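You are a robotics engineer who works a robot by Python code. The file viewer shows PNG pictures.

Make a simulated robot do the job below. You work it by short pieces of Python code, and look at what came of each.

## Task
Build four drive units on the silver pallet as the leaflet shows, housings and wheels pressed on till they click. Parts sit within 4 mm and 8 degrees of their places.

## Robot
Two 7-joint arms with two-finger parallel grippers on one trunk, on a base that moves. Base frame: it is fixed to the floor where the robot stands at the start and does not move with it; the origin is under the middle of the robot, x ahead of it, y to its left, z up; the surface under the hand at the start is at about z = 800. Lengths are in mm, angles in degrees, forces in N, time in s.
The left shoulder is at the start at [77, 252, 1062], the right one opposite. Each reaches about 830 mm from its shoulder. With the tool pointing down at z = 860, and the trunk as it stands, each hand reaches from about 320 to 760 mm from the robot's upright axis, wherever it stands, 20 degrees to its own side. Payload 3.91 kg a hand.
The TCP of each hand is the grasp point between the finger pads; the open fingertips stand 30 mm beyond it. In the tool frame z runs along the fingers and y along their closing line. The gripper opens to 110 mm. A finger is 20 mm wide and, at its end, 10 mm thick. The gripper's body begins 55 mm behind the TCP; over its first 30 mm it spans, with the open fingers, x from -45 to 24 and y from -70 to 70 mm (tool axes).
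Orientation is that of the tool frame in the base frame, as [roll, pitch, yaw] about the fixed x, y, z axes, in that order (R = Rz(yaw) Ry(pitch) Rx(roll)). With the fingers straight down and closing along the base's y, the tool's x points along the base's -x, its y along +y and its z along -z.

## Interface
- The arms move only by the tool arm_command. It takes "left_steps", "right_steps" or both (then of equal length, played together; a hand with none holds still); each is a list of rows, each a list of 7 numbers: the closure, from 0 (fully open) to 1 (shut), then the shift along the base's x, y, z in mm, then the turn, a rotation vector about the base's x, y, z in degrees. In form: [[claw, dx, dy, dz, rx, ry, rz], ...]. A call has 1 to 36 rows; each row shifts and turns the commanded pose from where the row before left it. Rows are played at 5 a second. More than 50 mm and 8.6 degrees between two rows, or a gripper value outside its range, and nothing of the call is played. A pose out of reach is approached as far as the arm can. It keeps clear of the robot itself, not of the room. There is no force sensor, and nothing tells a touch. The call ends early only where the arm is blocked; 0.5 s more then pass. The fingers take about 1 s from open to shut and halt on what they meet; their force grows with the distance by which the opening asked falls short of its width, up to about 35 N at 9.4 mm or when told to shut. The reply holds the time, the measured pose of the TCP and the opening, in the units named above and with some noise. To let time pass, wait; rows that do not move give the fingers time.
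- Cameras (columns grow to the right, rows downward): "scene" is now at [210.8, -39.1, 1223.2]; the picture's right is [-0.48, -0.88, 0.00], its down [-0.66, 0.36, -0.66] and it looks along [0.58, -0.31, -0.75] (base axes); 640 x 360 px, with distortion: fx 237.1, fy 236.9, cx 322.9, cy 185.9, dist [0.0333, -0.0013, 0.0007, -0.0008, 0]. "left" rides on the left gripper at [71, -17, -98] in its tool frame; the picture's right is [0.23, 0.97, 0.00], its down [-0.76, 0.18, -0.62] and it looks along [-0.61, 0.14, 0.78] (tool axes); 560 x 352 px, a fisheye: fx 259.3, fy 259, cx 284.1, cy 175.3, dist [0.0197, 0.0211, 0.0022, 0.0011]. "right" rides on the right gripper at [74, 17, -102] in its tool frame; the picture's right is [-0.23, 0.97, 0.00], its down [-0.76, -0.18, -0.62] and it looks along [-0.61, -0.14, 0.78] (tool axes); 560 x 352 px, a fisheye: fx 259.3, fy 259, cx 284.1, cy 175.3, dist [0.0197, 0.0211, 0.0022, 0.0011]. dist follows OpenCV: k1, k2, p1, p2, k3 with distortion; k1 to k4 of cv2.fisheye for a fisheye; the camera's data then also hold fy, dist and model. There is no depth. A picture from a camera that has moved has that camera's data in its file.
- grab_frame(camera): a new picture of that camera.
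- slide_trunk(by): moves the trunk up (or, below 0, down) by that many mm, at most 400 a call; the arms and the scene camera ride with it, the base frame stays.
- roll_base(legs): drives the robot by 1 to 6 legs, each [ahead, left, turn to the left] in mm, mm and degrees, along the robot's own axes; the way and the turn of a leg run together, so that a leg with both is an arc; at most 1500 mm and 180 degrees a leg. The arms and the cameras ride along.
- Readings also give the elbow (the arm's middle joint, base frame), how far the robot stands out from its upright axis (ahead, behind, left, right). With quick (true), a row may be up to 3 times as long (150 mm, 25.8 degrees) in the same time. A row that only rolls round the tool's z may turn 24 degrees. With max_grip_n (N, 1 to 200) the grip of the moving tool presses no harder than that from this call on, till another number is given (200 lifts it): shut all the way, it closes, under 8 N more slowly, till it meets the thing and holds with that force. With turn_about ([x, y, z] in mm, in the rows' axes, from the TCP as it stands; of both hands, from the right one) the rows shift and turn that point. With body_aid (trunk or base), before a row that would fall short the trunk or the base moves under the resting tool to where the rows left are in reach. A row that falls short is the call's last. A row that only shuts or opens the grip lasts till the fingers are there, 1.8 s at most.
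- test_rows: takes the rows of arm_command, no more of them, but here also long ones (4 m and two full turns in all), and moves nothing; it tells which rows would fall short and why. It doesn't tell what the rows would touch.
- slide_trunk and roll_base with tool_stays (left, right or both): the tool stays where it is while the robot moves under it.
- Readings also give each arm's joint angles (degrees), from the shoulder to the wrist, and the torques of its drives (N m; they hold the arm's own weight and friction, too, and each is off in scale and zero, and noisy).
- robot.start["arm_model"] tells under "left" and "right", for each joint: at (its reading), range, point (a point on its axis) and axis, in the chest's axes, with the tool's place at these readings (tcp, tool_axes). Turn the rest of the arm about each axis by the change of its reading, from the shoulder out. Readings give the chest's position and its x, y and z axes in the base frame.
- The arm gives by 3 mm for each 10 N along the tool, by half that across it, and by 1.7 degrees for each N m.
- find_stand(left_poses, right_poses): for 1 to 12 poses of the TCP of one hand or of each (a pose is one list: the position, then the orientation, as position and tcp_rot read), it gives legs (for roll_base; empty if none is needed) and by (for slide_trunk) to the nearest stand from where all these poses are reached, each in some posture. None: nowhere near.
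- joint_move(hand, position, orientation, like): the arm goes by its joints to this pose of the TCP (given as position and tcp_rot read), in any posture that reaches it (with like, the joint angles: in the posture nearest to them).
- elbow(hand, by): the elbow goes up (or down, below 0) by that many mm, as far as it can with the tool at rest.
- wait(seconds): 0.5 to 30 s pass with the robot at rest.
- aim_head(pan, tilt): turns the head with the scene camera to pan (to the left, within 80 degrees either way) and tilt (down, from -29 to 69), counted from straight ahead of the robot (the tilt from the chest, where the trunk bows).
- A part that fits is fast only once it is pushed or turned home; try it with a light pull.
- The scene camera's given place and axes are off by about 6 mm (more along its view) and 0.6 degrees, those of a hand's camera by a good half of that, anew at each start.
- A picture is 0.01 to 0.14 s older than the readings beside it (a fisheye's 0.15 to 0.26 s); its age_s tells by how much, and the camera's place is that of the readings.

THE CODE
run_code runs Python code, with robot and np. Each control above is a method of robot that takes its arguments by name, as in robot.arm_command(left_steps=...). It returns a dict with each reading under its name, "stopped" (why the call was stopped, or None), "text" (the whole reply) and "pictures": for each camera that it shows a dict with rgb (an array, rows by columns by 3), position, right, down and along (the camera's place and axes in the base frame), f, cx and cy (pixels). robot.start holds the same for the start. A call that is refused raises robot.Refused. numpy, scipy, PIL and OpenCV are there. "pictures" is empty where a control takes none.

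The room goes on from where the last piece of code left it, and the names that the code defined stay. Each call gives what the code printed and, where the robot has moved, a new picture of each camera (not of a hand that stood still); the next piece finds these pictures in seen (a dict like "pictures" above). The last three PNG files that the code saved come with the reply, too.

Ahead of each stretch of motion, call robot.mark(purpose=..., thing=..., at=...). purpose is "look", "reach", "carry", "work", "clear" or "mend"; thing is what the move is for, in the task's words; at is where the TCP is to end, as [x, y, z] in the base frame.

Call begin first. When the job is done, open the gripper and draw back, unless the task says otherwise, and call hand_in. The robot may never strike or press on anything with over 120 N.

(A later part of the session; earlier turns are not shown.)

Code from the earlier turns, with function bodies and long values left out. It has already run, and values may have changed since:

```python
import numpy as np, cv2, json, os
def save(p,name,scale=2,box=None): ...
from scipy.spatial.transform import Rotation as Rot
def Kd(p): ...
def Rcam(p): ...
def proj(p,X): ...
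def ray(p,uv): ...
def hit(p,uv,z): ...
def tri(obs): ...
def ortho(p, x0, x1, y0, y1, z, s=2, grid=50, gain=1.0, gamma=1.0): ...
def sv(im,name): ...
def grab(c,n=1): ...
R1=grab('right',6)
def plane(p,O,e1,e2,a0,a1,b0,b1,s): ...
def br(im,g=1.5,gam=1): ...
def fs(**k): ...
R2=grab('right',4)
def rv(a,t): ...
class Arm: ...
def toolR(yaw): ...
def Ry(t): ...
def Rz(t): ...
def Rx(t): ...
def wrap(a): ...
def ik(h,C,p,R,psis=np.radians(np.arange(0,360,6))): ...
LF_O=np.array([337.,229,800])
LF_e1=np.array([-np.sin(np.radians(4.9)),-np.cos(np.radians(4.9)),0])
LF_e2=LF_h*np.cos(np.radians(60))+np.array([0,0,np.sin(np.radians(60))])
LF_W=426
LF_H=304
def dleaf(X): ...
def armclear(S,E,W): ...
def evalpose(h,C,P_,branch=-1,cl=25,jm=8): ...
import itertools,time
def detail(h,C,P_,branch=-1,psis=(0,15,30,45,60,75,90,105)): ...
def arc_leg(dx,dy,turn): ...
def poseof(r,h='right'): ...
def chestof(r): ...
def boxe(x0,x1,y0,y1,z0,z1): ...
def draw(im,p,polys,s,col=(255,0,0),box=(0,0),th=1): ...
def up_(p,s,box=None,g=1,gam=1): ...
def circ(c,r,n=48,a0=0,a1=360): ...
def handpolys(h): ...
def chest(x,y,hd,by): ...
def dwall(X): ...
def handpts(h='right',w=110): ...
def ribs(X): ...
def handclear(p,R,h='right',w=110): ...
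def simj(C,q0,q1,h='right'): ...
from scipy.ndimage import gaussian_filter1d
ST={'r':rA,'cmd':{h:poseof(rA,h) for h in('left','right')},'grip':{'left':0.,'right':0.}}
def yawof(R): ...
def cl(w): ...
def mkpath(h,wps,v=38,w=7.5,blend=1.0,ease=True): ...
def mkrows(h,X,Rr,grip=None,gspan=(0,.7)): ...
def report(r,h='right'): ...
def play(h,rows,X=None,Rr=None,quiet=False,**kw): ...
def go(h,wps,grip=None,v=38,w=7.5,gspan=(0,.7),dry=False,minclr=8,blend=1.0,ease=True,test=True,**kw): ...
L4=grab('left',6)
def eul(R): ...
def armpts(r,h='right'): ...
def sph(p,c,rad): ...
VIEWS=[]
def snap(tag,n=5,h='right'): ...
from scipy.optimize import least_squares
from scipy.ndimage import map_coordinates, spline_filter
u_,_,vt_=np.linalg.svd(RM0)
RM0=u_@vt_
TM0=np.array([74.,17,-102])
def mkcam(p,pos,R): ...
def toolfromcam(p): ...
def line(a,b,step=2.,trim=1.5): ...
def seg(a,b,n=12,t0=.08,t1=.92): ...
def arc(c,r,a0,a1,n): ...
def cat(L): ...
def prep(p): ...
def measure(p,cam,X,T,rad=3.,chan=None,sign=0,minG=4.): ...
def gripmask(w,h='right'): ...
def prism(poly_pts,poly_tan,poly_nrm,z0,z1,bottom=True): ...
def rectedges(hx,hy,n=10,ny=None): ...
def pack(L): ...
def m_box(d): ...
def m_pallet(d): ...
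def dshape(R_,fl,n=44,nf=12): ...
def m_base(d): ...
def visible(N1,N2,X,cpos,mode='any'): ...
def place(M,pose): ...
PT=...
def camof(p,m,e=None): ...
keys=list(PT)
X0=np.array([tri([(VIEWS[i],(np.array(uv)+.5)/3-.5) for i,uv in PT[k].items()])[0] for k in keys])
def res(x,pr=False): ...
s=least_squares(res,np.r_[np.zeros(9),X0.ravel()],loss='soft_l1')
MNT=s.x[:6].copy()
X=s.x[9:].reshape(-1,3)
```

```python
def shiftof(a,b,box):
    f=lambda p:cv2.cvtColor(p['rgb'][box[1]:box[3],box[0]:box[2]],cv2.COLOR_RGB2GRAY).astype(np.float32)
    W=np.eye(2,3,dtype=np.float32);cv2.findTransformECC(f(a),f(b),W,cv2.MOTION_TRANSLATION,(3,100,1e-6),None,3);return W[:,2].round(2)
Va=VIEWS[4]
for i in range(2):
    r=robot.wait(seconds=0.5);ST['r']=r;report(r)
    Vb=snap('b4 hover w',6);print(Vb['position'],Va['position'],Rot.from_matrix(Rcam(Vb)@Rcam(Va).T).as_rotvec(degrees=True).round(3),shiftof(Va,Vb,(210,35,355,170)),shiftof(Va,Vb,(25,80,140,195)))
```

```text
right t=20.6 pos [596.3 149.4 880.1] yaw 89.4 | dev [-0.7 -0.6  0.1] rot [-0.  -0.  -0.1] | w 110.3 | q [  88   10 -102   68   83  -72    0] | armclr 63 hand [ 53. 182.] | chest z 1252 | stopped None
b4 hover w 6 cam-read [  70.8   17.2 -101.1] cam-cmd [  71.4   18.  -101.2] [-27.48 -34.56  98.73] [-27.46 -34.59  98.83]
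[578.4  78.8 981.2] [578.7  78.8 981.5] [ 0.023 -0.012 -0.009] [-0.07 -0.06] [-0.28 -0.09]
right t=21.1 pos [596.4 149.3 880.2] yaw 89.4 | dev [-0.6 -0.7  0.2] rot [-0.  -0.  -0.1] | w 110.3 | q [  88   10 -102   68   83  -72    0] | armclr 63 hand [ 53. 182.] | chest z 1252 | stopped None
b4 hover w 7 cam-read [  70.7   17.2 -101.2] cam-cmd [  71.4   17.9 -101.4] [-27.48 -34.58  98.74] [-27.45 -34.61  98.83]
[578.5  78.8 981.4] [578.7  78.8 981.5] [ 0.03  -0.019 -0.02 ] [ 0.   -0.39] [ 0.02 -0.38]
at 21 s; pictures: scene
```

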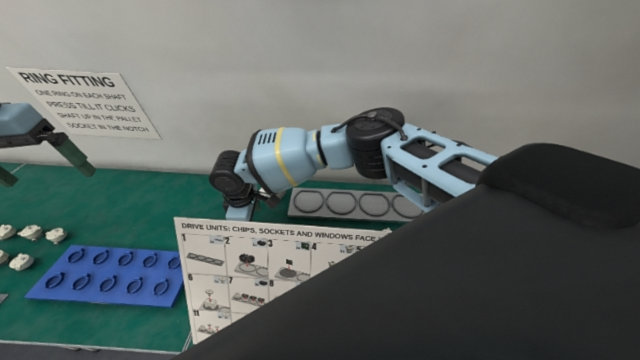

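```python
del VIEWS[6]
DIM={'box':dict(hx=29.5,hy=29.5,H=44.,rh=7.),'pallet':dict(hx=57.,hy=218.,),'base':dict(R=45.,fl=36.,t=6.)}
MODEL={'box':m_box,'pallet':m_pallet,'base':m_base}
OBJ={'pallet':dict(kind='pallet',pose=np.array([701.5,-159,816,-4.4])),
'H4':dict(kind='box',pose=np.array([753,119,802,-25.])),'H1':dict(kind='box',pose=np.array([584,-439,802,-30.])),'H2':dict(kind='box',pose=np.array([711,-451,802,6.])),'H3':dict(kind='box',pose=np.array([678,-566,802,-40.])),
'B4':dict(kind='base',pose=np.array([592,150,802,89.5])),'B3':dict(kind='base',pose=np.array([574,-31,802,-110.])),'B1':dict(kind='base',pose=np.array([398,-276,802,-42.])),'B2':dict(kind='base',pose=np.array([356,-425,802,-140.]))}
# coarse per-view errors from the corner points
def res2(x,pr=False):
    m=x[:6];E=x[6:42].reshape(6,6);X=x[42:].reshape(-1,3);cams=[camof(p,m,E[i]) for i,p in enumerate(VIEWS[:6])];o=[]
    for k,Xk in zip(keys,X):
        d=[proj(cams[i],Xk)-((np.array(uv)+.5)/3-.5) for i,uv in PT[k].items()]
        if pr: print(k,Xk.round(1),np.round(d,1).tolist())
        o+=d
    return np.r_[np.concatenate(o)/.4,m[:3]/3,m[3:]/.4,(E[:,:3]/1.).ravel(),(E[:,3:]/.25).ravel()]
s2=least_squares(res2,np.r_[np.zeros(42),X0.ravel()],loss='soft_l1');res2(s2.x,True);print(s2.x[:6].round(2));print(s2.x[6:42].reshape(6,6).round(2))
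```

```text
H4hole [757.5 124.5 840.5] [[-0.0, -0.0], [0.0, 0.0]]
pc1 [667.   67.4 809.7] [[0.0, 0.0], [-0.4, 0.1], [0.1, -0.0], [-0.1, -0.0], [0.2, -0.2], [0.0, -0.5]]
pc2 [779.6  59.7 814.4] [[0.5, -0.3], [-0.3, 0.2], [-0.0, 0.0], [-0.3, -0.4]]
H4b [715.6 109.5 800.6] [[1.1, -0.7], [0.7, -0.1], [-0.2, 0.2], [-1.1, 0.4], [-1.2, 0.4]]
H4t [743.6 165.3 840.1] [[-0.4, -0.3], [0.3, 0.1], [-0.4, -0.1], [0.5, 0.0], [0.4, 0.1]]
H4t2 [772.3  85.2 841.4] [[-0.2, 0.2], [0.1, -0.4], [0.3, 0.6]]
H4t3 [717.5 110.  840.5] [[0.7, -0.1], [-0.1, 0.0], [-1.6, 0.1]]
pr1 [ 635.6 -373.2  812.7] [[-0.2, -0.0], [0.1, 0.2], [0.1, -0.2]]
pr2 [ 748.4 -380.4  815.2] [[-0.2, 0.0], [0.1, -0.1]]
H2 [ 717.4 -451.1  843.8] [[0.0, -0.0], [-0.0, 0.0]]
H3 [ 684.5 -565.7  844.9] [[-0.0, 0.0], [0.0, -0.0]]
H1 [ 598.7 -441.1  827. ] [[0.0, -0.0], [-0.0, 0.0]]
tc [ 767.5 -703.3  799.1] [[0.2, -0.1], [-0.2, 0.2]]
foot [526.9 216.4 806.1] [[0.6, 0.0], [0.0, 0.4], [-0.1, -0.4]]
rib [507.8 137.3 802.4] [[-0.6, 0.1], [-0.1, 0.2], [0.0, -0.3], [0.1, 0.2]]
seam [845.6 211.3 799.6] [[0.9, -0.0], [-0.5, 0.1], [0.1, -0.1]]
[-0.36  2.16  0.09 -0.16 -0.33 -0.11]
[[-0.34  0.06 -0.43  0.06  0.18 -0.11]
 [ 0.46 -0.44  0.1   0.05 -0.21 -0.12]
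 [-0.03  0.78 -0.48  0.22  0.26  0.35]
 [-0.1  -0.19  2.27  0.07 -0.29 -0.32]
 [-0.12 -0.28 -0.48 -0.32  0.09  0.11]
 [ 0.15  0.19  0.25 -0.15 -0.15  0.14]]
at 21 s; pictures: none, as the robot has not moved
```

```python
MNT=s2.x[:6].copy()
for i,p in enumerate(VIEWS): p['e']=s2.x[6:42].reshape(6,6)[i].copy() if i<6 else s2.x[6:42].reshape(6,6)[4].copy();p.setdefault('grip',110.3)
ZT=800.
OBJ={'pallet':dict(kind='pallet',pose=np.array([707.7,-156.6,812.5,-4.2])),
'H4':dict(kind='box',pose=np.array([757.5,125,ZT,-24.])),'H1':dict(kind='box',pose=np.array([586,-440,ZT,-30.])),'H2':dict(kind='box',pose=np.array([717,-451,ZT,6.])),'H3':dict(kind='box',pose=np.array([684,-566,ZT,-40.])),
'B4':dict(kind='base',pose=np.array([597,151,ZT,89.5])),'B3':dict(kind='base',pose=np.array([579,-28,ZT,-110.])),'B1':dict(kind='base',pose=np.array([398,-276,ZT,-42.])),'B2':dict(kind='base',pose=np.array([356,-425,ZT,-140.]))}
DIM['box'].update(H=41.,hx=30,hy=30);DIM['pallet'].update(hx=56.5,hy=221)
def fingeredges(w):
    L=[]
    for sg in(1,-1):
        y=sg*w/2;L+=[seg((-10,y,-25),(-10,y,28),14),seg((-10,y,30),(10,y,30),8,.15,.85),seg((10,y,30),(10,y+sg*10,30),4,.25,.75),seg((10,y+sg*10,8),(10,y+sg*10,28),6)]
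    return cat(L)
def leafocc(cpos,X):
    n=np.cross(LF_e1,LF_e2);d=X-cpos;t=((LF_O-cpos)@n)/(d@n);Y=cpos+d*t[:,None]-LF_O
    return (t>0)&(t<1)&(Y@LF_e1>-8)&(Y@LF_e1<LF_W+8)&(Y@LF_e2>-5)&(Y@LF_e2<LF_H+8)
def collect(p,cam,name,rad,mode='any'):
    o=OBJ[name];X,T,N1,N2=place(MODEL[o['kind']](DIM[o['kind']]),o['pose']);vis=visible(N1,N2,X,cam['position'],mode)
    uv,n,ok,g=measure(p,cam,X,T,rad);ok&=vis&~leafocc(cam['position'],X)
    if 'mask' not in p:p['mask']=gripmask(p['grip'])
    ij=np.clip(uv.round().astype(int),0,[559,351]);ok&=~p['mask'][ij[:,1],ij[:,0]]
    ok&=((X-cam['position'])@cam['along']>0)
    return np.nonzero(ok)[0],uv[ok],n[ok]
def overlay(p,names,s=3,box=None,g=1.4,gam=.7,cam=None):
    im=up_(p,s,box,g,gam);cam=cam or camof(p,MNT,p['e']);b0=np.array(box[:2]) if box else 0
    for nm in names:
        o=OBJ[nm];X,T,N1,N2=place(MODEL[o['kind']](DIM[o['kind']]),o['pose']);v=cam['position']-X;vis=np.maximum((N1*v).sum(1),(N2*v).sum(1))>0
        for uv in (proj(cam,X[vis])-b0+.5)*s-.5:
            if np.all(np.abs(uv)<1e4): cv2.circle(im,tuple((uv*16).round().astype(int).tolist()),20,(255,0,0),-1,cv2.LINE_AA,4)
    return im
for i,nm in((3,'a.png'),(1,'b.png'),(5,'c.png')): sv(overlay(VIEWS[i],list(OBJ))[:720],nm)
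```

```text
at 21 s; pictures: a.png, b.png, c.png
```

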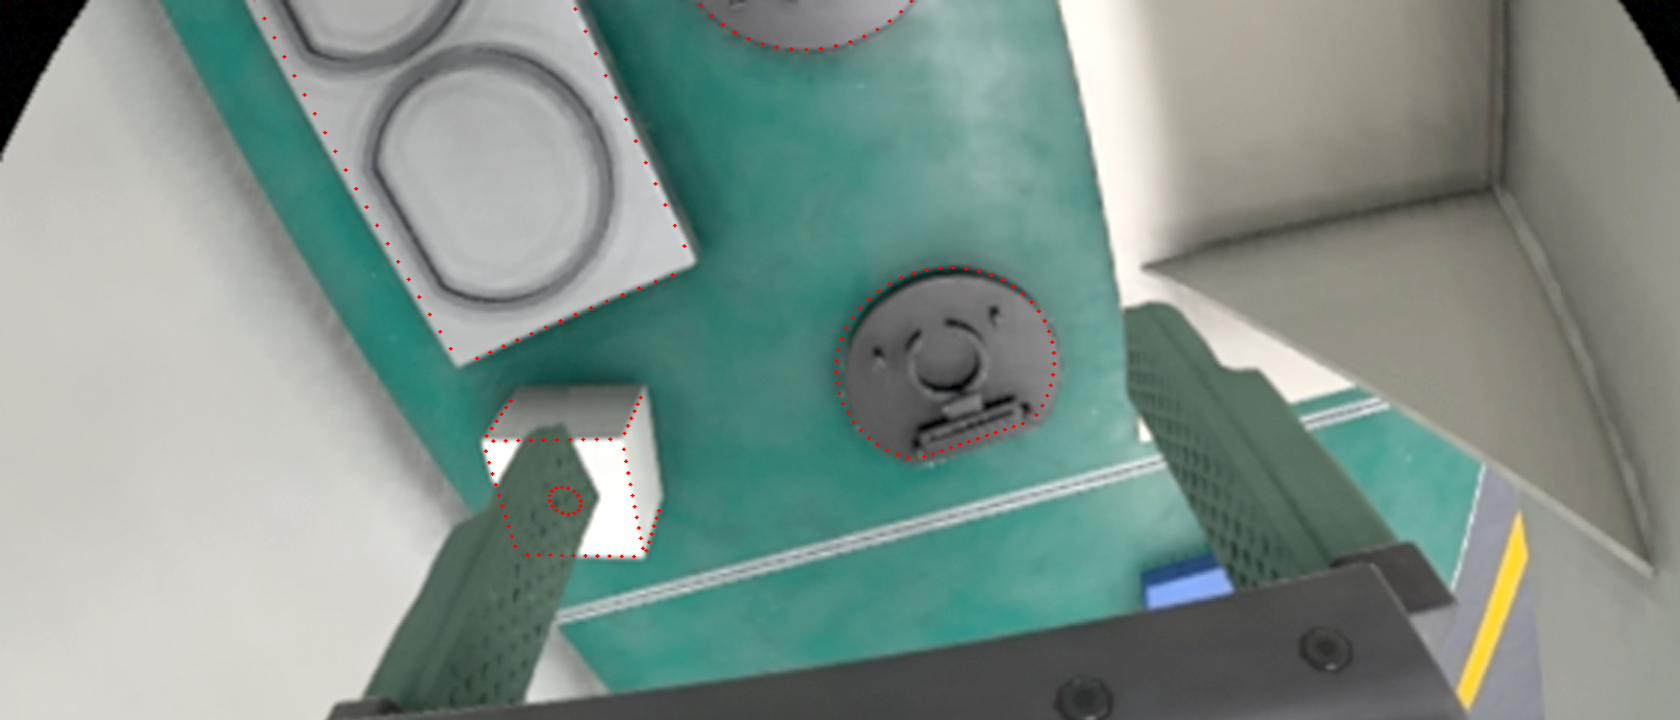

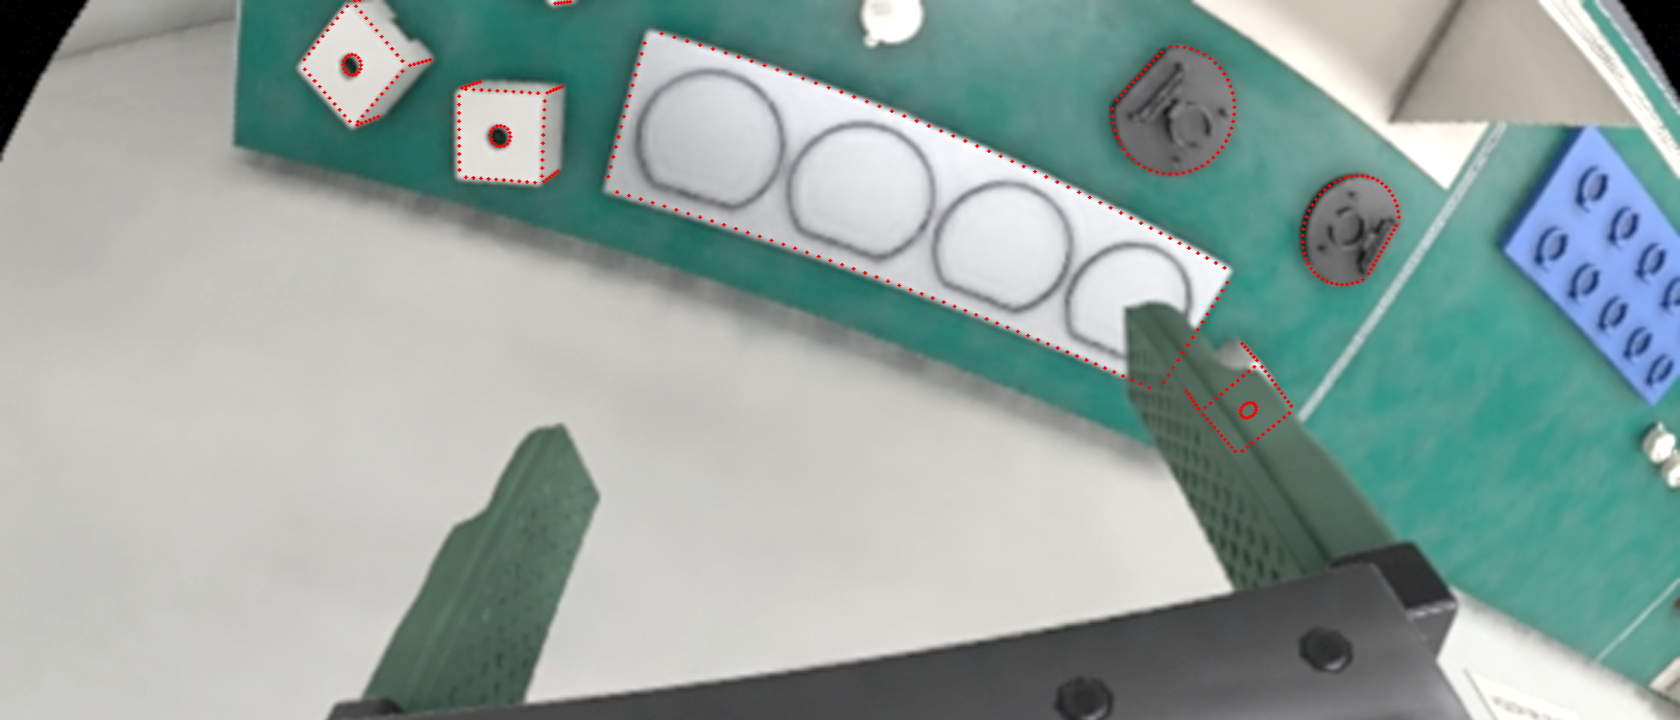

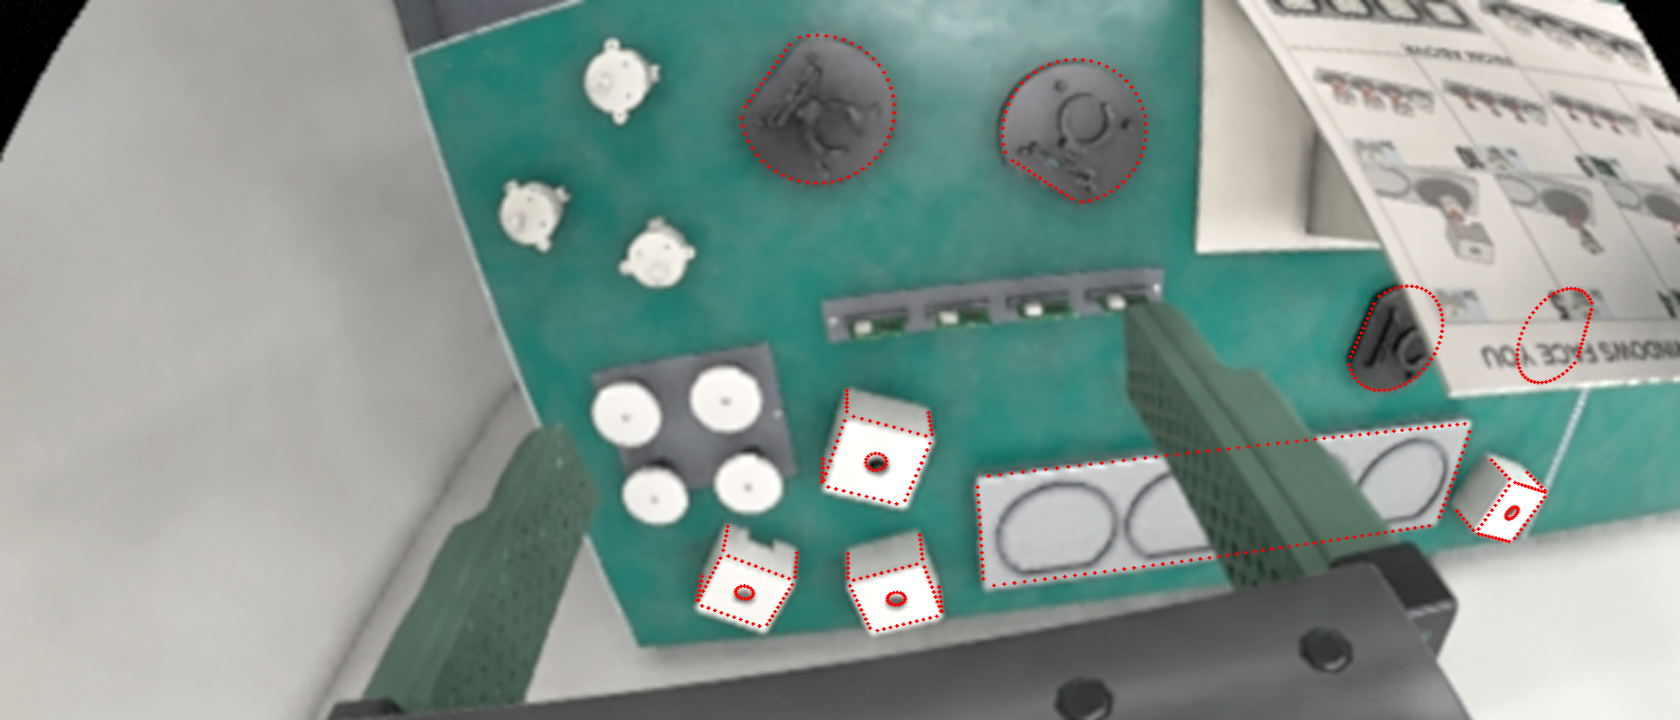

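```python
def m_box(d):
    hx,hy,H=d['hx'],d['hy'],d['H'];L=prism(*rectedges(hx,hy),0,H,bottom=False)
    X,T,N=rectedges(hx,hy,14);k=(np.abs(X[:,:2]).min(1)>14);L.append((X[k],T[k],N[k],np.repeat([[0,0,-1.]],k.sum(),0)))
    for sx,sy in((1,1),(1,-1),(-1,1),(-1,-1)):
        X,T=seg((sx*hx,sy*hy,0),(sx*hx,sy*hy,H),6,.2,.9);L.append((X,T,np.repeat([[sx,0,0.]],6,0),np.repeat([[0,sy,0.]],6,0)))
    X,T=arc((0,0,H),d['rh'],0,337,16);up=np.repeat([[0,0,1.]],16,0);L.append((X,T,up,up))
    return pack(L)
MODEL['box']=m_box
def ba(views,names,dims,rads=(4,2.5,1.5,1.5),fitm=True,fing=None,sp=1.,sr=.25,freez=('pallet',),verbose=True,fitzt=True):
    global MNT,ZT
    for rad in rads:
        obs=[]
        for vi,p in enumerate(views):
            cam=camof(p,MNT,p['e'])
            for nm in names:
                if nm in p.get('skip',()): continue
                k,uv,n=collect(p,cam,nm,rad)
                if len(k)>=6: obs.append((vi,nm,k,uv,n))
        fo=[]
        for p in (fing or []):
            cam=mkcam(p,TM0+MNT[:3],Rot.from_rotvec(MNT[3:],degrees=True).as_matrix()@RM0);X,T=fingeredges(p['grip']);uv,n,ok,g=measure(p,cam,X,T,rad+1);fo.append((p,X[ok],uv[ok],n[ok]))
        x0=np.r_[MNT,ZT,np.concatenate([p['e'] for p in views]),np.concatenate([OBJ[n]['pose'] for n in names]),[DIM[a][b] for a,b in dims]]
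        nv=len(views);o1=7+6*nv;o2=o1+4*len(names)
        def unpack(x):
            Dm={k:dict(v) for k,v in DIM.items()}
            for (a,b),v in zip(dims,x[o2:]):Dm[a][b]=v
            Ps={n:x[o1+4*i:o1+4*i+4] for i,n in enumerate(names)}
            return x[:6],x[6],x[7:o1].reshape(nv,6),Ps,Dm
        def f(x,parts=False):
            m,zt,E,Ps,Dm=unpack(x);cams=[camof(p,m,E[i]) for i,p in enumerate(views)]
            Ms={k:MODEL[k](Dm[k]) for k in set(OBJ[n]['kind'] for n in names)};Xs={n:Ms[OBJ[n]['kind']][0]@Rz(np.radians(Ps[n][3])).T+Ps[n][:3] for n in names}
            o=[((proj(cams[vi],Xs[nm][k])-uv)*n).sum(1) for vi,nm,k,uv,n in obs]
            of=[((proj(mkcam(p,TM0+m[:3],Rot.from_rotvec(m[3:],degrees=True).as_matrix()@RM0),X)-uv)*n).sum(1) for p,X,uv,n in fo]
            if parts: return o,of
            rob=lambda r,c:np.sign(r)*c*np.sqrt(np.log1p((r/c)**2))
            pri=[m[:3]/3,m[3:]/.4] if fitm else [(m-x0[:6])*1e3]
            pri+=[[(zt-x0[6])*(0.01 if fitzt else 1e3)],(E[:,:3]/sp).ravel(),(E[:,3:]/sr).ravel(),[(Ps[n][2]-zt)*(0 if n in freez else 50) for n in names],(x[o1:]-x0[o1:])*.01]
            return np.concatenate([rob(a,.4)/.5 for a in o]+[rob(a,.6)/1. for a in of]+[np.array(a,float) for a in pri])
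        s=least_squares(f,x0,method='lm',max_nfev=len(x0)*8)
        MNT,ZT,E,Ps,Dm=unpack(s.x);MNT=MNT.copy()
        for p,e in zip(views,E):p['e']=e.copy()
        for n in names:OBJ[n]['pose']=Ps[n].copy()
        for k in Dm:DIM[k].update(Dm[k])
    sd=np.sqrt(np.diag(np.linalg.pinv(s.jac.T@s.jac)))
    if verbose:
        o,of=f(s.x,True)
        print('MNT',MNT.round(2),sd[:6].round(2),'ZT',round(ZT,2),sd[6].round(2))
        for p in views:print(p['tag'],p['e'].round(2),' '.join('%s:%d/%.2f'%(nm,len(k),np.median(np.abs(r_))*1.48) for (vi,nm,k,_,_),r_ in zip(obs,o) if views[vi] is p))
        for n in names:print(n,OBJ[n]['pose'].round(1))
        print({(a,b):(round(float(DIM[a][b]),2),round(float(e),2)) for (a,b),e in zip(dims,sd[o2:])})
        for a in of:print('finger',a.round(1))
t0=time.time()
VIEWS[4]['tag']='dup';VV=[VIEWS[i] for i in(0,5,1,2,3,6)]
for p in VV[:2]:p['skip']=()
ba(VV,list(OBJ),[('box','hx'),('box','hy'),('box','H'),('box','rh'),('pallet','hx'),('pallet','hy'),('base','R'),('base','fl'),('base','t')],fing=[VIEWS[1]],rads=(4,2.5,1.5))
print(time.time()-t0)
sv(overlay(VIEWS[6],list(OBJ))[:720],'a.png');sv(overlay(VIEWS[3],list(OBJ))[:720],'b.png')
```

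```text
MNT [-2.53  0.64  2.99 -0.39 -0.38 -0.28] [0.3  0.35 0.43 0.11 0.12 0.13] ZT 794.27 1.19
start [ 0.47  0.13 -0.24  0.02  0.22  0.07] pallet:43/0.16 H4:62/0.16 H1:84/0.16 H3:15/0.31 B3:40/0.11 B1:52/0.31 B2:36/0.33
up [ 0.09  0.29  0.05 -0.02  0.11  0.07] pallet:65/0.14 H4:84/0.16 H1:84/0.17 H2:77/0.14 H3:86/0.28 B3:20/0.26 B1:49/0.39 B2:29/0.50
A [ 0.15 -1.09  0.67  0.18 -0.13  0.01] pallet:65/0.13 H2:85/0.16 H3:75/0.15 B4:51/0.28 B3:50/0.38
jm [-0.61  1.11 -0.41  0.18  0.42  0.11] pallet:88/0.05 H4:84/0.16 B4:51/0.32 B3:36/0.42
b4 way [ 0.31 -0.05  0.61  0.27 -0.17 -0.41] pallet:44/0.07 H4:45/0.24 B4:50/0.19 B3:15/0.53
b4 hover w [-0.41 -0.39 -0.67  0.13 -0.    0.01] H4:86/0.16 B4:47/0.35
pallet [ 708.7 -154.4  809.8   -3.8]
H4 [757.3 127.  794.3 -24.3]
H1 [ 590.4 -438.1  794.3  -28.4]
H2 [ 720.6 -450.   794.3    6.1]
H3 [ 688.2 -565.5  794.3  -38.3]
B4 [595.8 156.8 794.3  87.6]
B3 [ 579.9  -24.8  794.3 -109.6]
B1 [ 399.9 -275.9  794.3  -38.2]
B2 [ 358.8 -423.2  794.3 -138. ]
{('box', 'hx'): (30.05, 0.1), ('box', 'hy'): (30.05, 0.1), ('box', 'H'): (43.5, 0.26), ('box', 'rh'): (7.58, 0.11), ('pallet', 'hx'): (57.93, 0.17), ('pallet', 'hy'): (221.15, 0.46), ('base', 'R'): (44.55, 0.11), ('base', 'fl'): (35.51, 0.16), ('base', 't'): (11.74, 0.64)}
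finger [ 0.  -0.  -0.1 -0.1  0.   0.1  0.1  0.1  0.1 -0.1  0.9  0.1  0.3  0.3
  0.1  0.2  0.1  0.3  0.1  0.  -0.   0.1  1.1  0.7  0.7  1.6 -1.7 -1.4
 -0.2 -1.9  0.2 -2.2 -0.3 -0.5 -0.4 -0.3 -0.5 -0.3 -0.4 -0.4 -0.4 -0.6
 -0.4 -0.5 -0.4 -0.3  0.3  0.4  0.4  0.3  0.3  0.3  0.3  0.2 -0.6 -0.2
 -0.1 -0.7  2.5  1.9  1.6  1.6  1.5  1.5]
61.642176389694214
at 21 s; pictures: a.png, b.png
```

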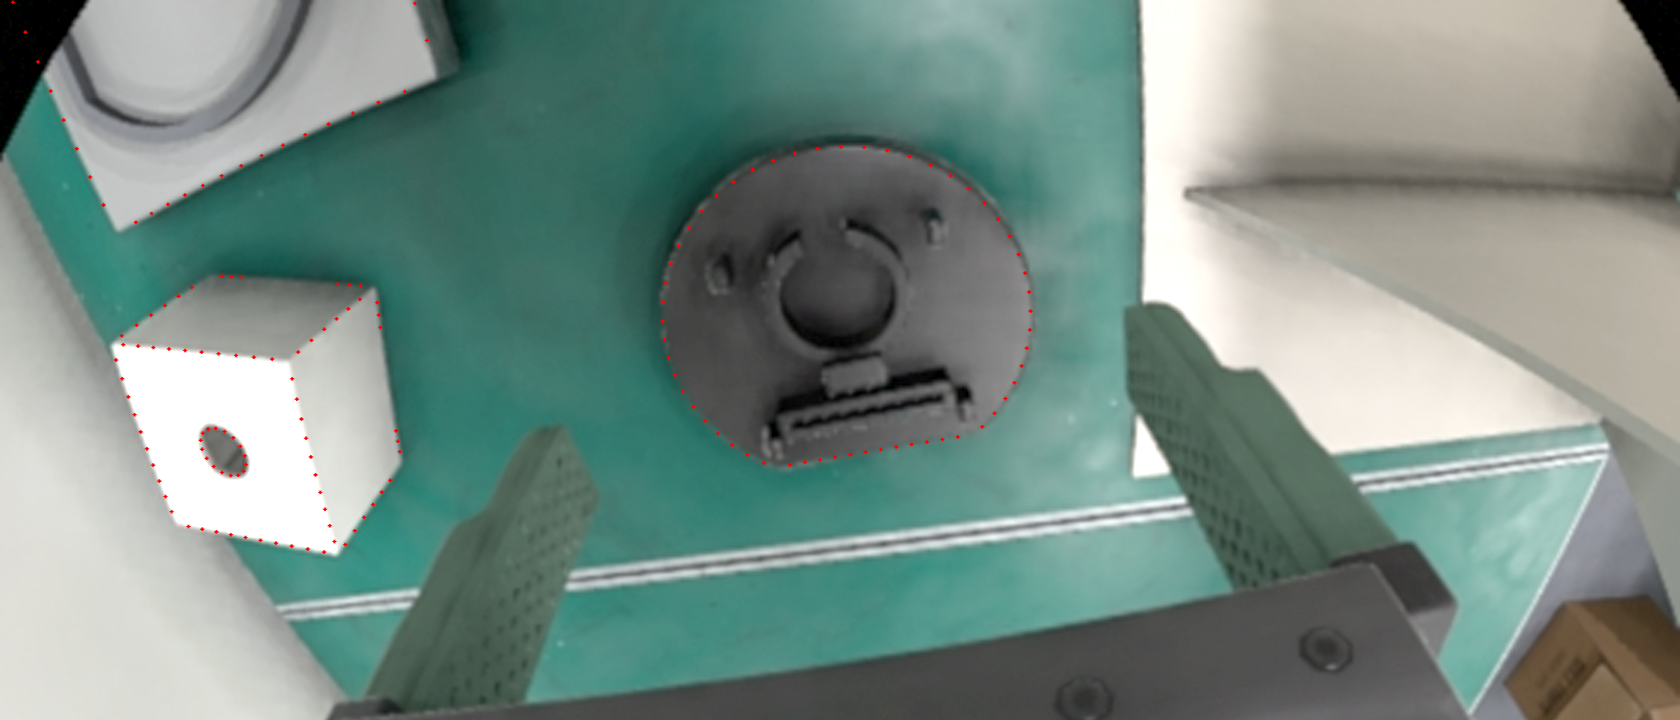

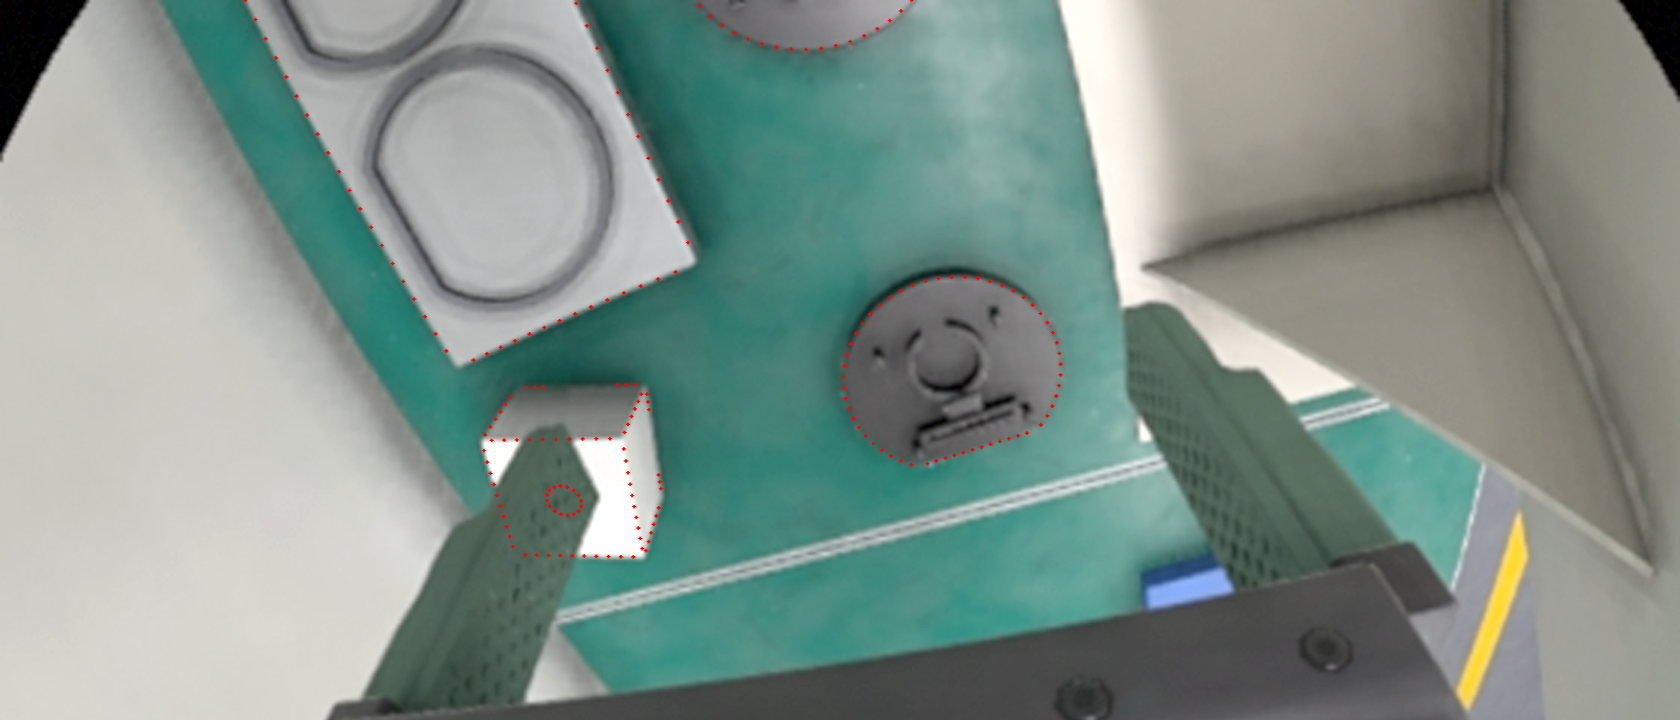

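```python
def toolcam(p): return mkcam(p,TM0+MNT[:3],Rot.from_rotvec(MNT[3:],degrees=True).as_matrix()@RM0)
ims=[]
for box in((135,130,215,240),(365,90,445,200)):
    im=up_(VIEWS[1],9,box,1.5,.8);im2=im.copy();draw(im2,toolcam(VIEWS[1]),boxe(-10,10,55.15,65.15,0,30)+boxe(-10,10,-65.15,-55.15,0,30),9,box=box);ims.append(cv2.addWeighted(im,.5,im2,.5,0))
sv(np.hstack(ims),'a.png')
ims=[]
for p,box,nm in((VIEWS[0],(470,112,525,167),'B3'),(VIEWS[3],(277,82,357,162),'B4')):
    s_=880//(box[2]-box[0]);im=up_(p,s_,box,2.2,.75);im2=im.copy();o=OBJ[nm]['pose'];cam=camof(p,MNT,p['e'])
    X=dshape(44.8,35.8)[0]@Rz(np.radians(o[3])).T
    draw(im2,cam,[X+[o[0],o[1],806]],s_,box=box);draw(im2,cam,[X+[o[0],o[1],796]],s_,(255,255,0),box=box);ims.append(cv2.addWeighted(im,.5,im2,.5,0))
sv(np.hstack(ims),'b.png')
save(br(L4['rgb'],2.2,.75),'c.png',12,(0,0,150,100))
```

```text
at 21 s; pictures: a.png, b.png, c.png
```

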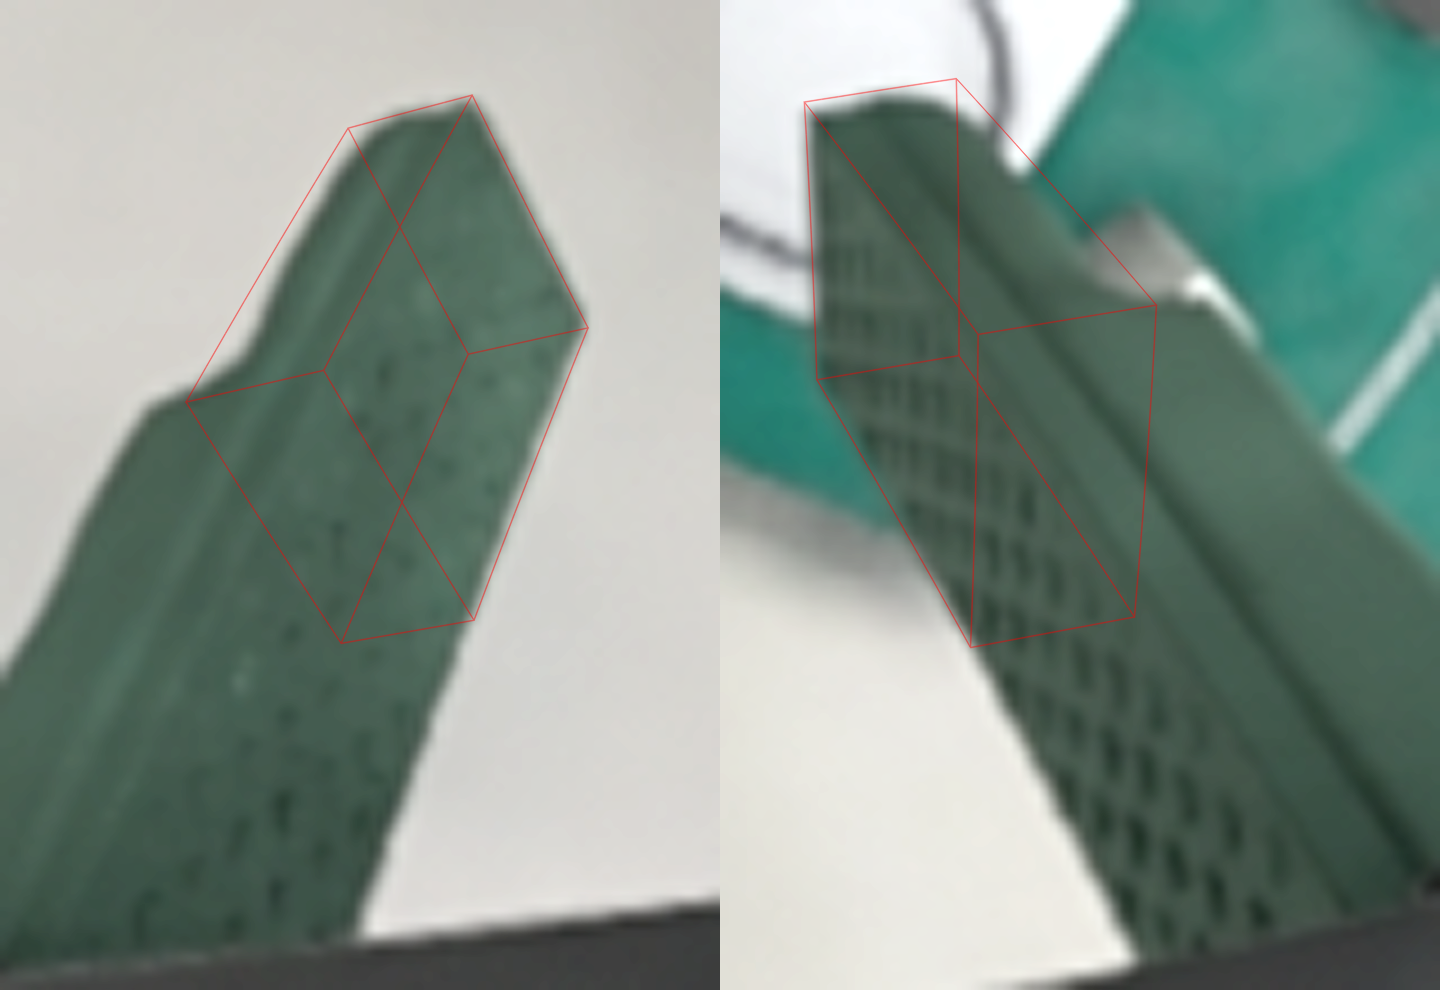

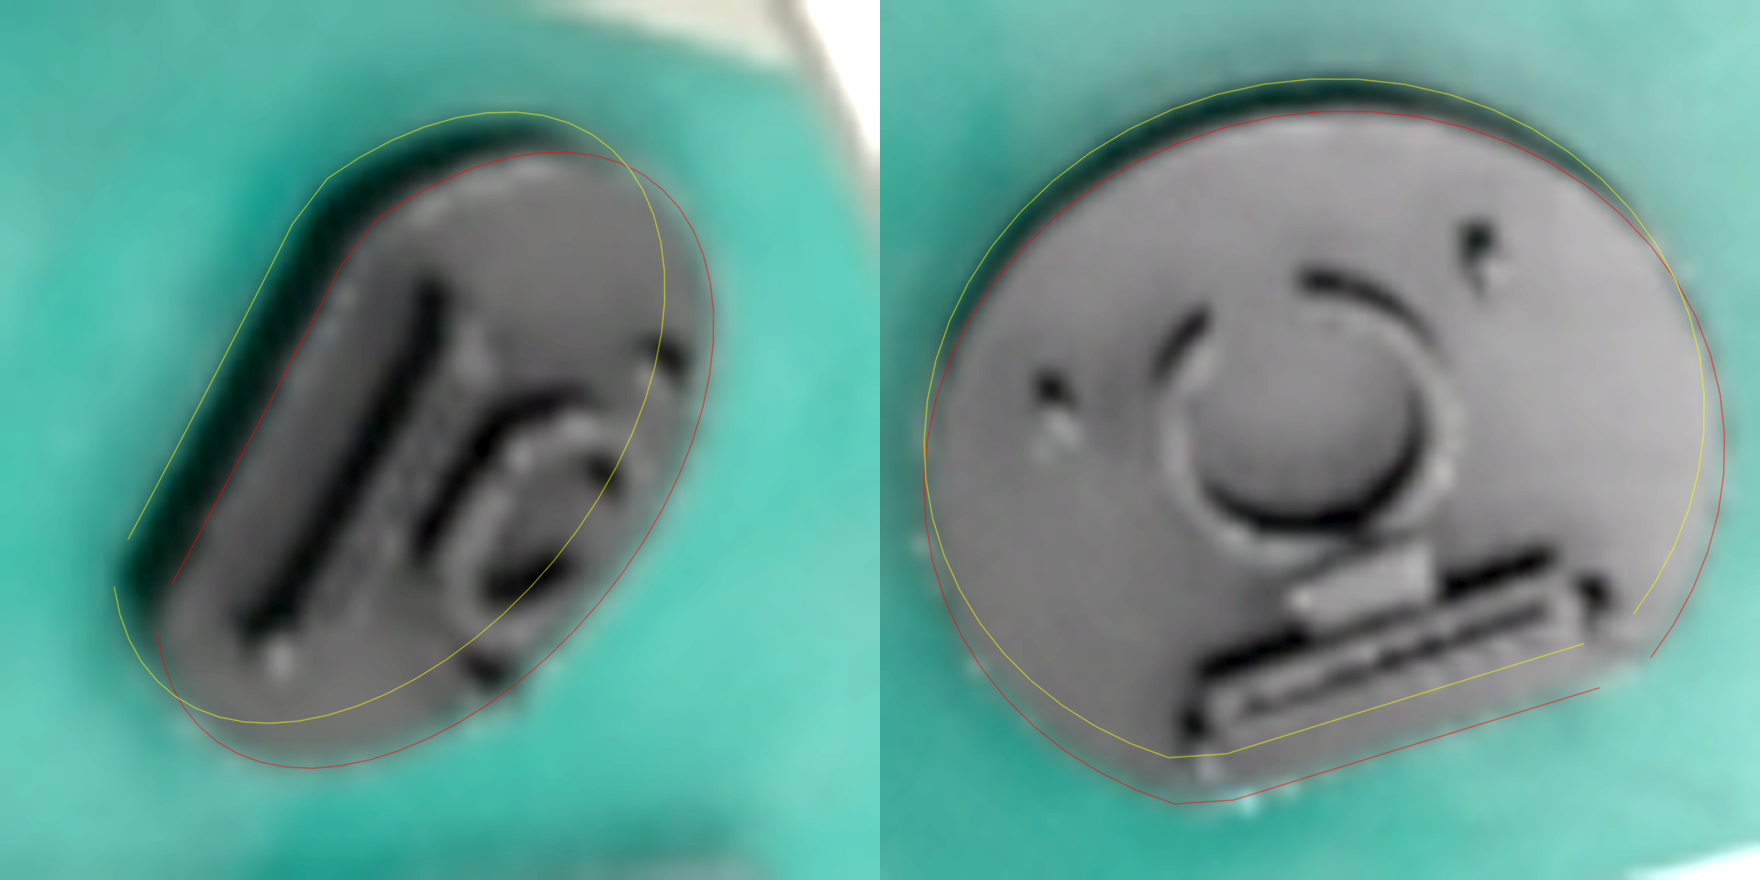

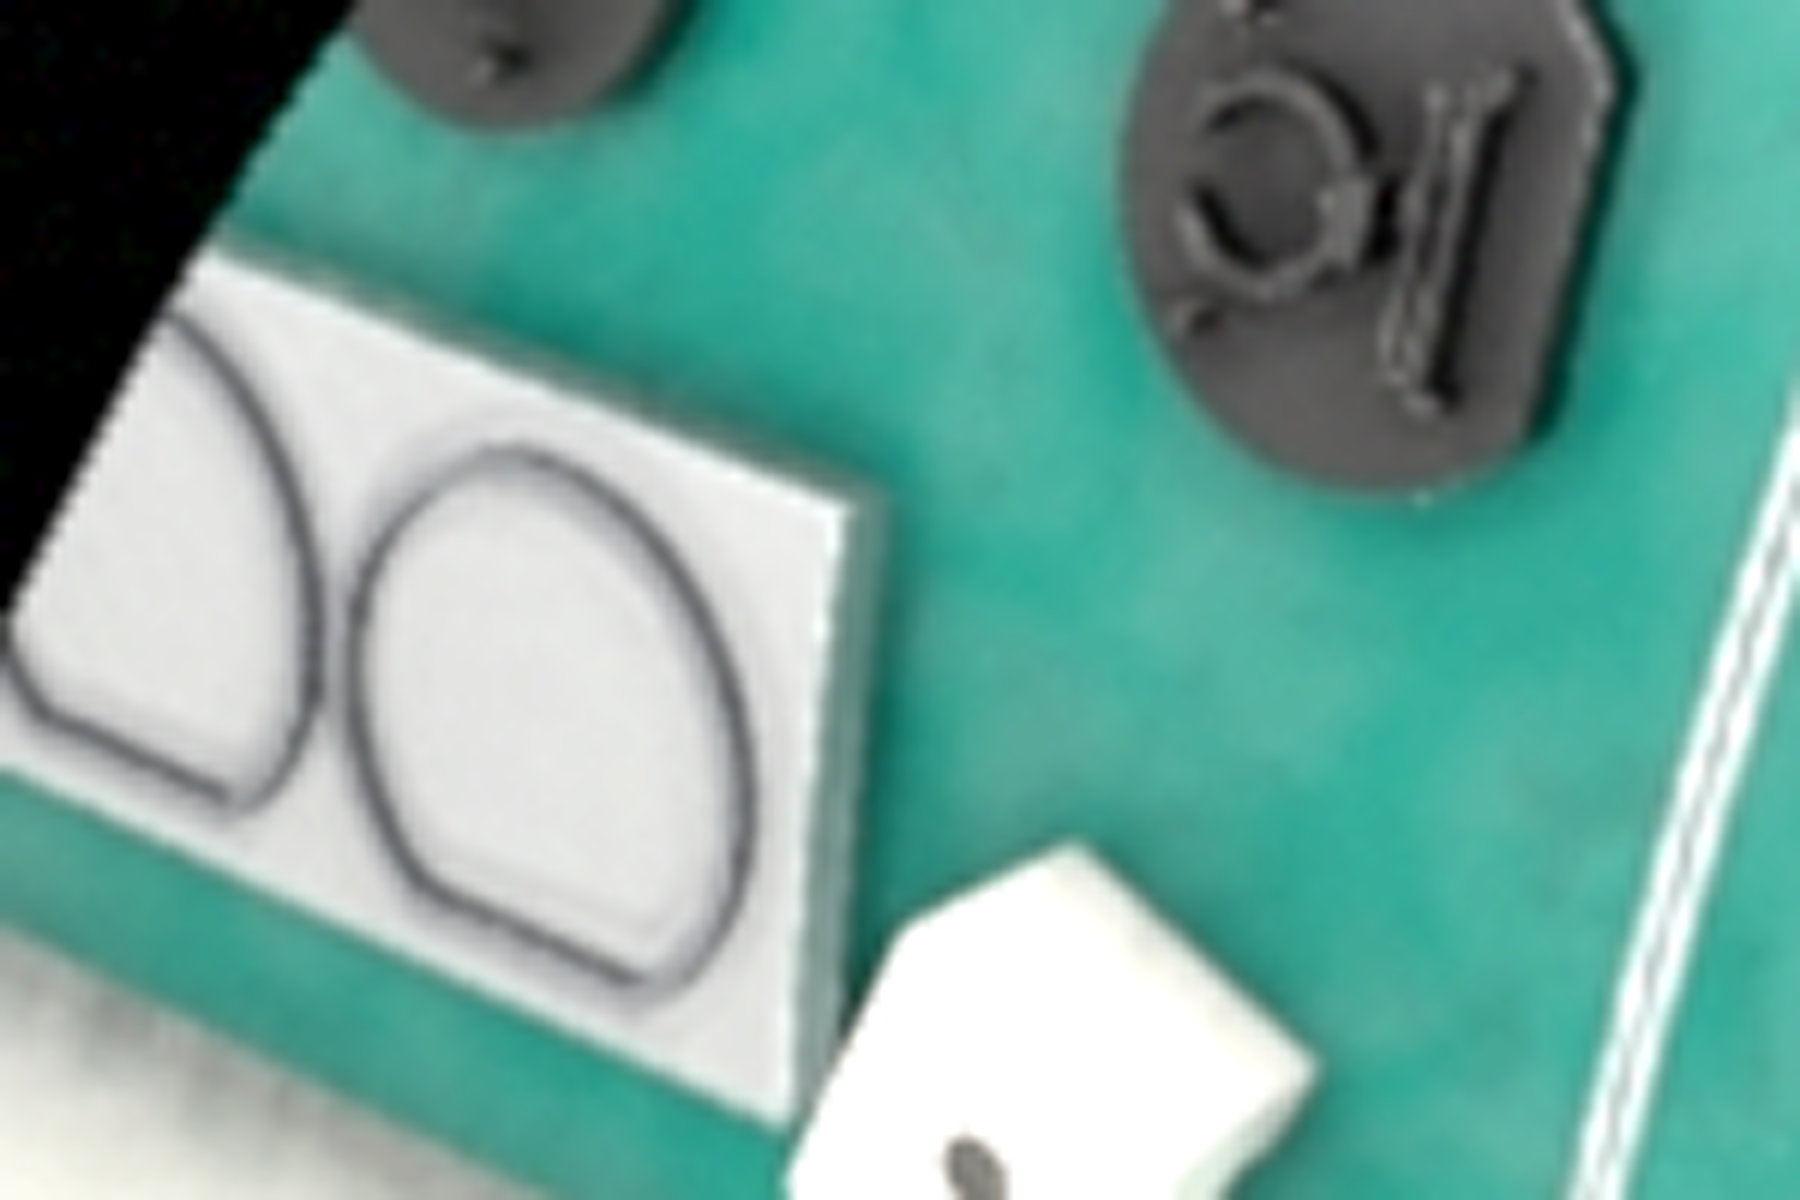

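```python
def truepose(p):
    t,R=toolfromcam(p);e=p['e'];return t+e[:3],Rot.from_rotvec(e[3:],degrees=True).as_matrix()@R
def offs(p):
    t,R=truepose(p);return p['cmd'][0]-t,p['cmd'][1]@R.T
V=VIEWS[6];print(truepose(V)[0].round(1),yawof(truepose(V)[1]),offs(V)[0].round(1),Rot.from_matrix(offs(V)[1]).as_rotvec(degrees=True).round(2))
o=OBJ['B4']['pose'];tgt=np.array([o[0],o[1],831.])+offs(V)[0]*[1,1,0];print(tgt)
r=go('right',[(tgt+[0,0,15],o[3]),(tgt,o[3])],v=18)
V=snap('b4 pre',5);V['e']=np.zeros(6)
save(br(V['rgb'],1.8,.65),'a.png',3)
```

```text
[595.8 152.4 878.9] 89.43867418124239 [ 1.2 -2.4  1.1] [-0.25  0.    0.06]
[596.9874253  154.31156301 831.        ]
right t=22.5 pos [596.8 154.3 831.5] yaw 87.8 | dev [-0.2 -0.   0.5] rot [0.  0.  0.2] | w 110.3 | q [  83    7 -104   60   83  -68   -1] | armclr 47 hand [ 22. 182.] | chest z 1252 | stopped None
b4 pre 7 cam-read [  71.7   17.9 -101.6] cam-cmd [  71.8   17.8 -102.1] [-27.39 -34.57  98.74] [-27.42 -34.51  98.58]
at 22 s; pictures: scene, right, a.png
```

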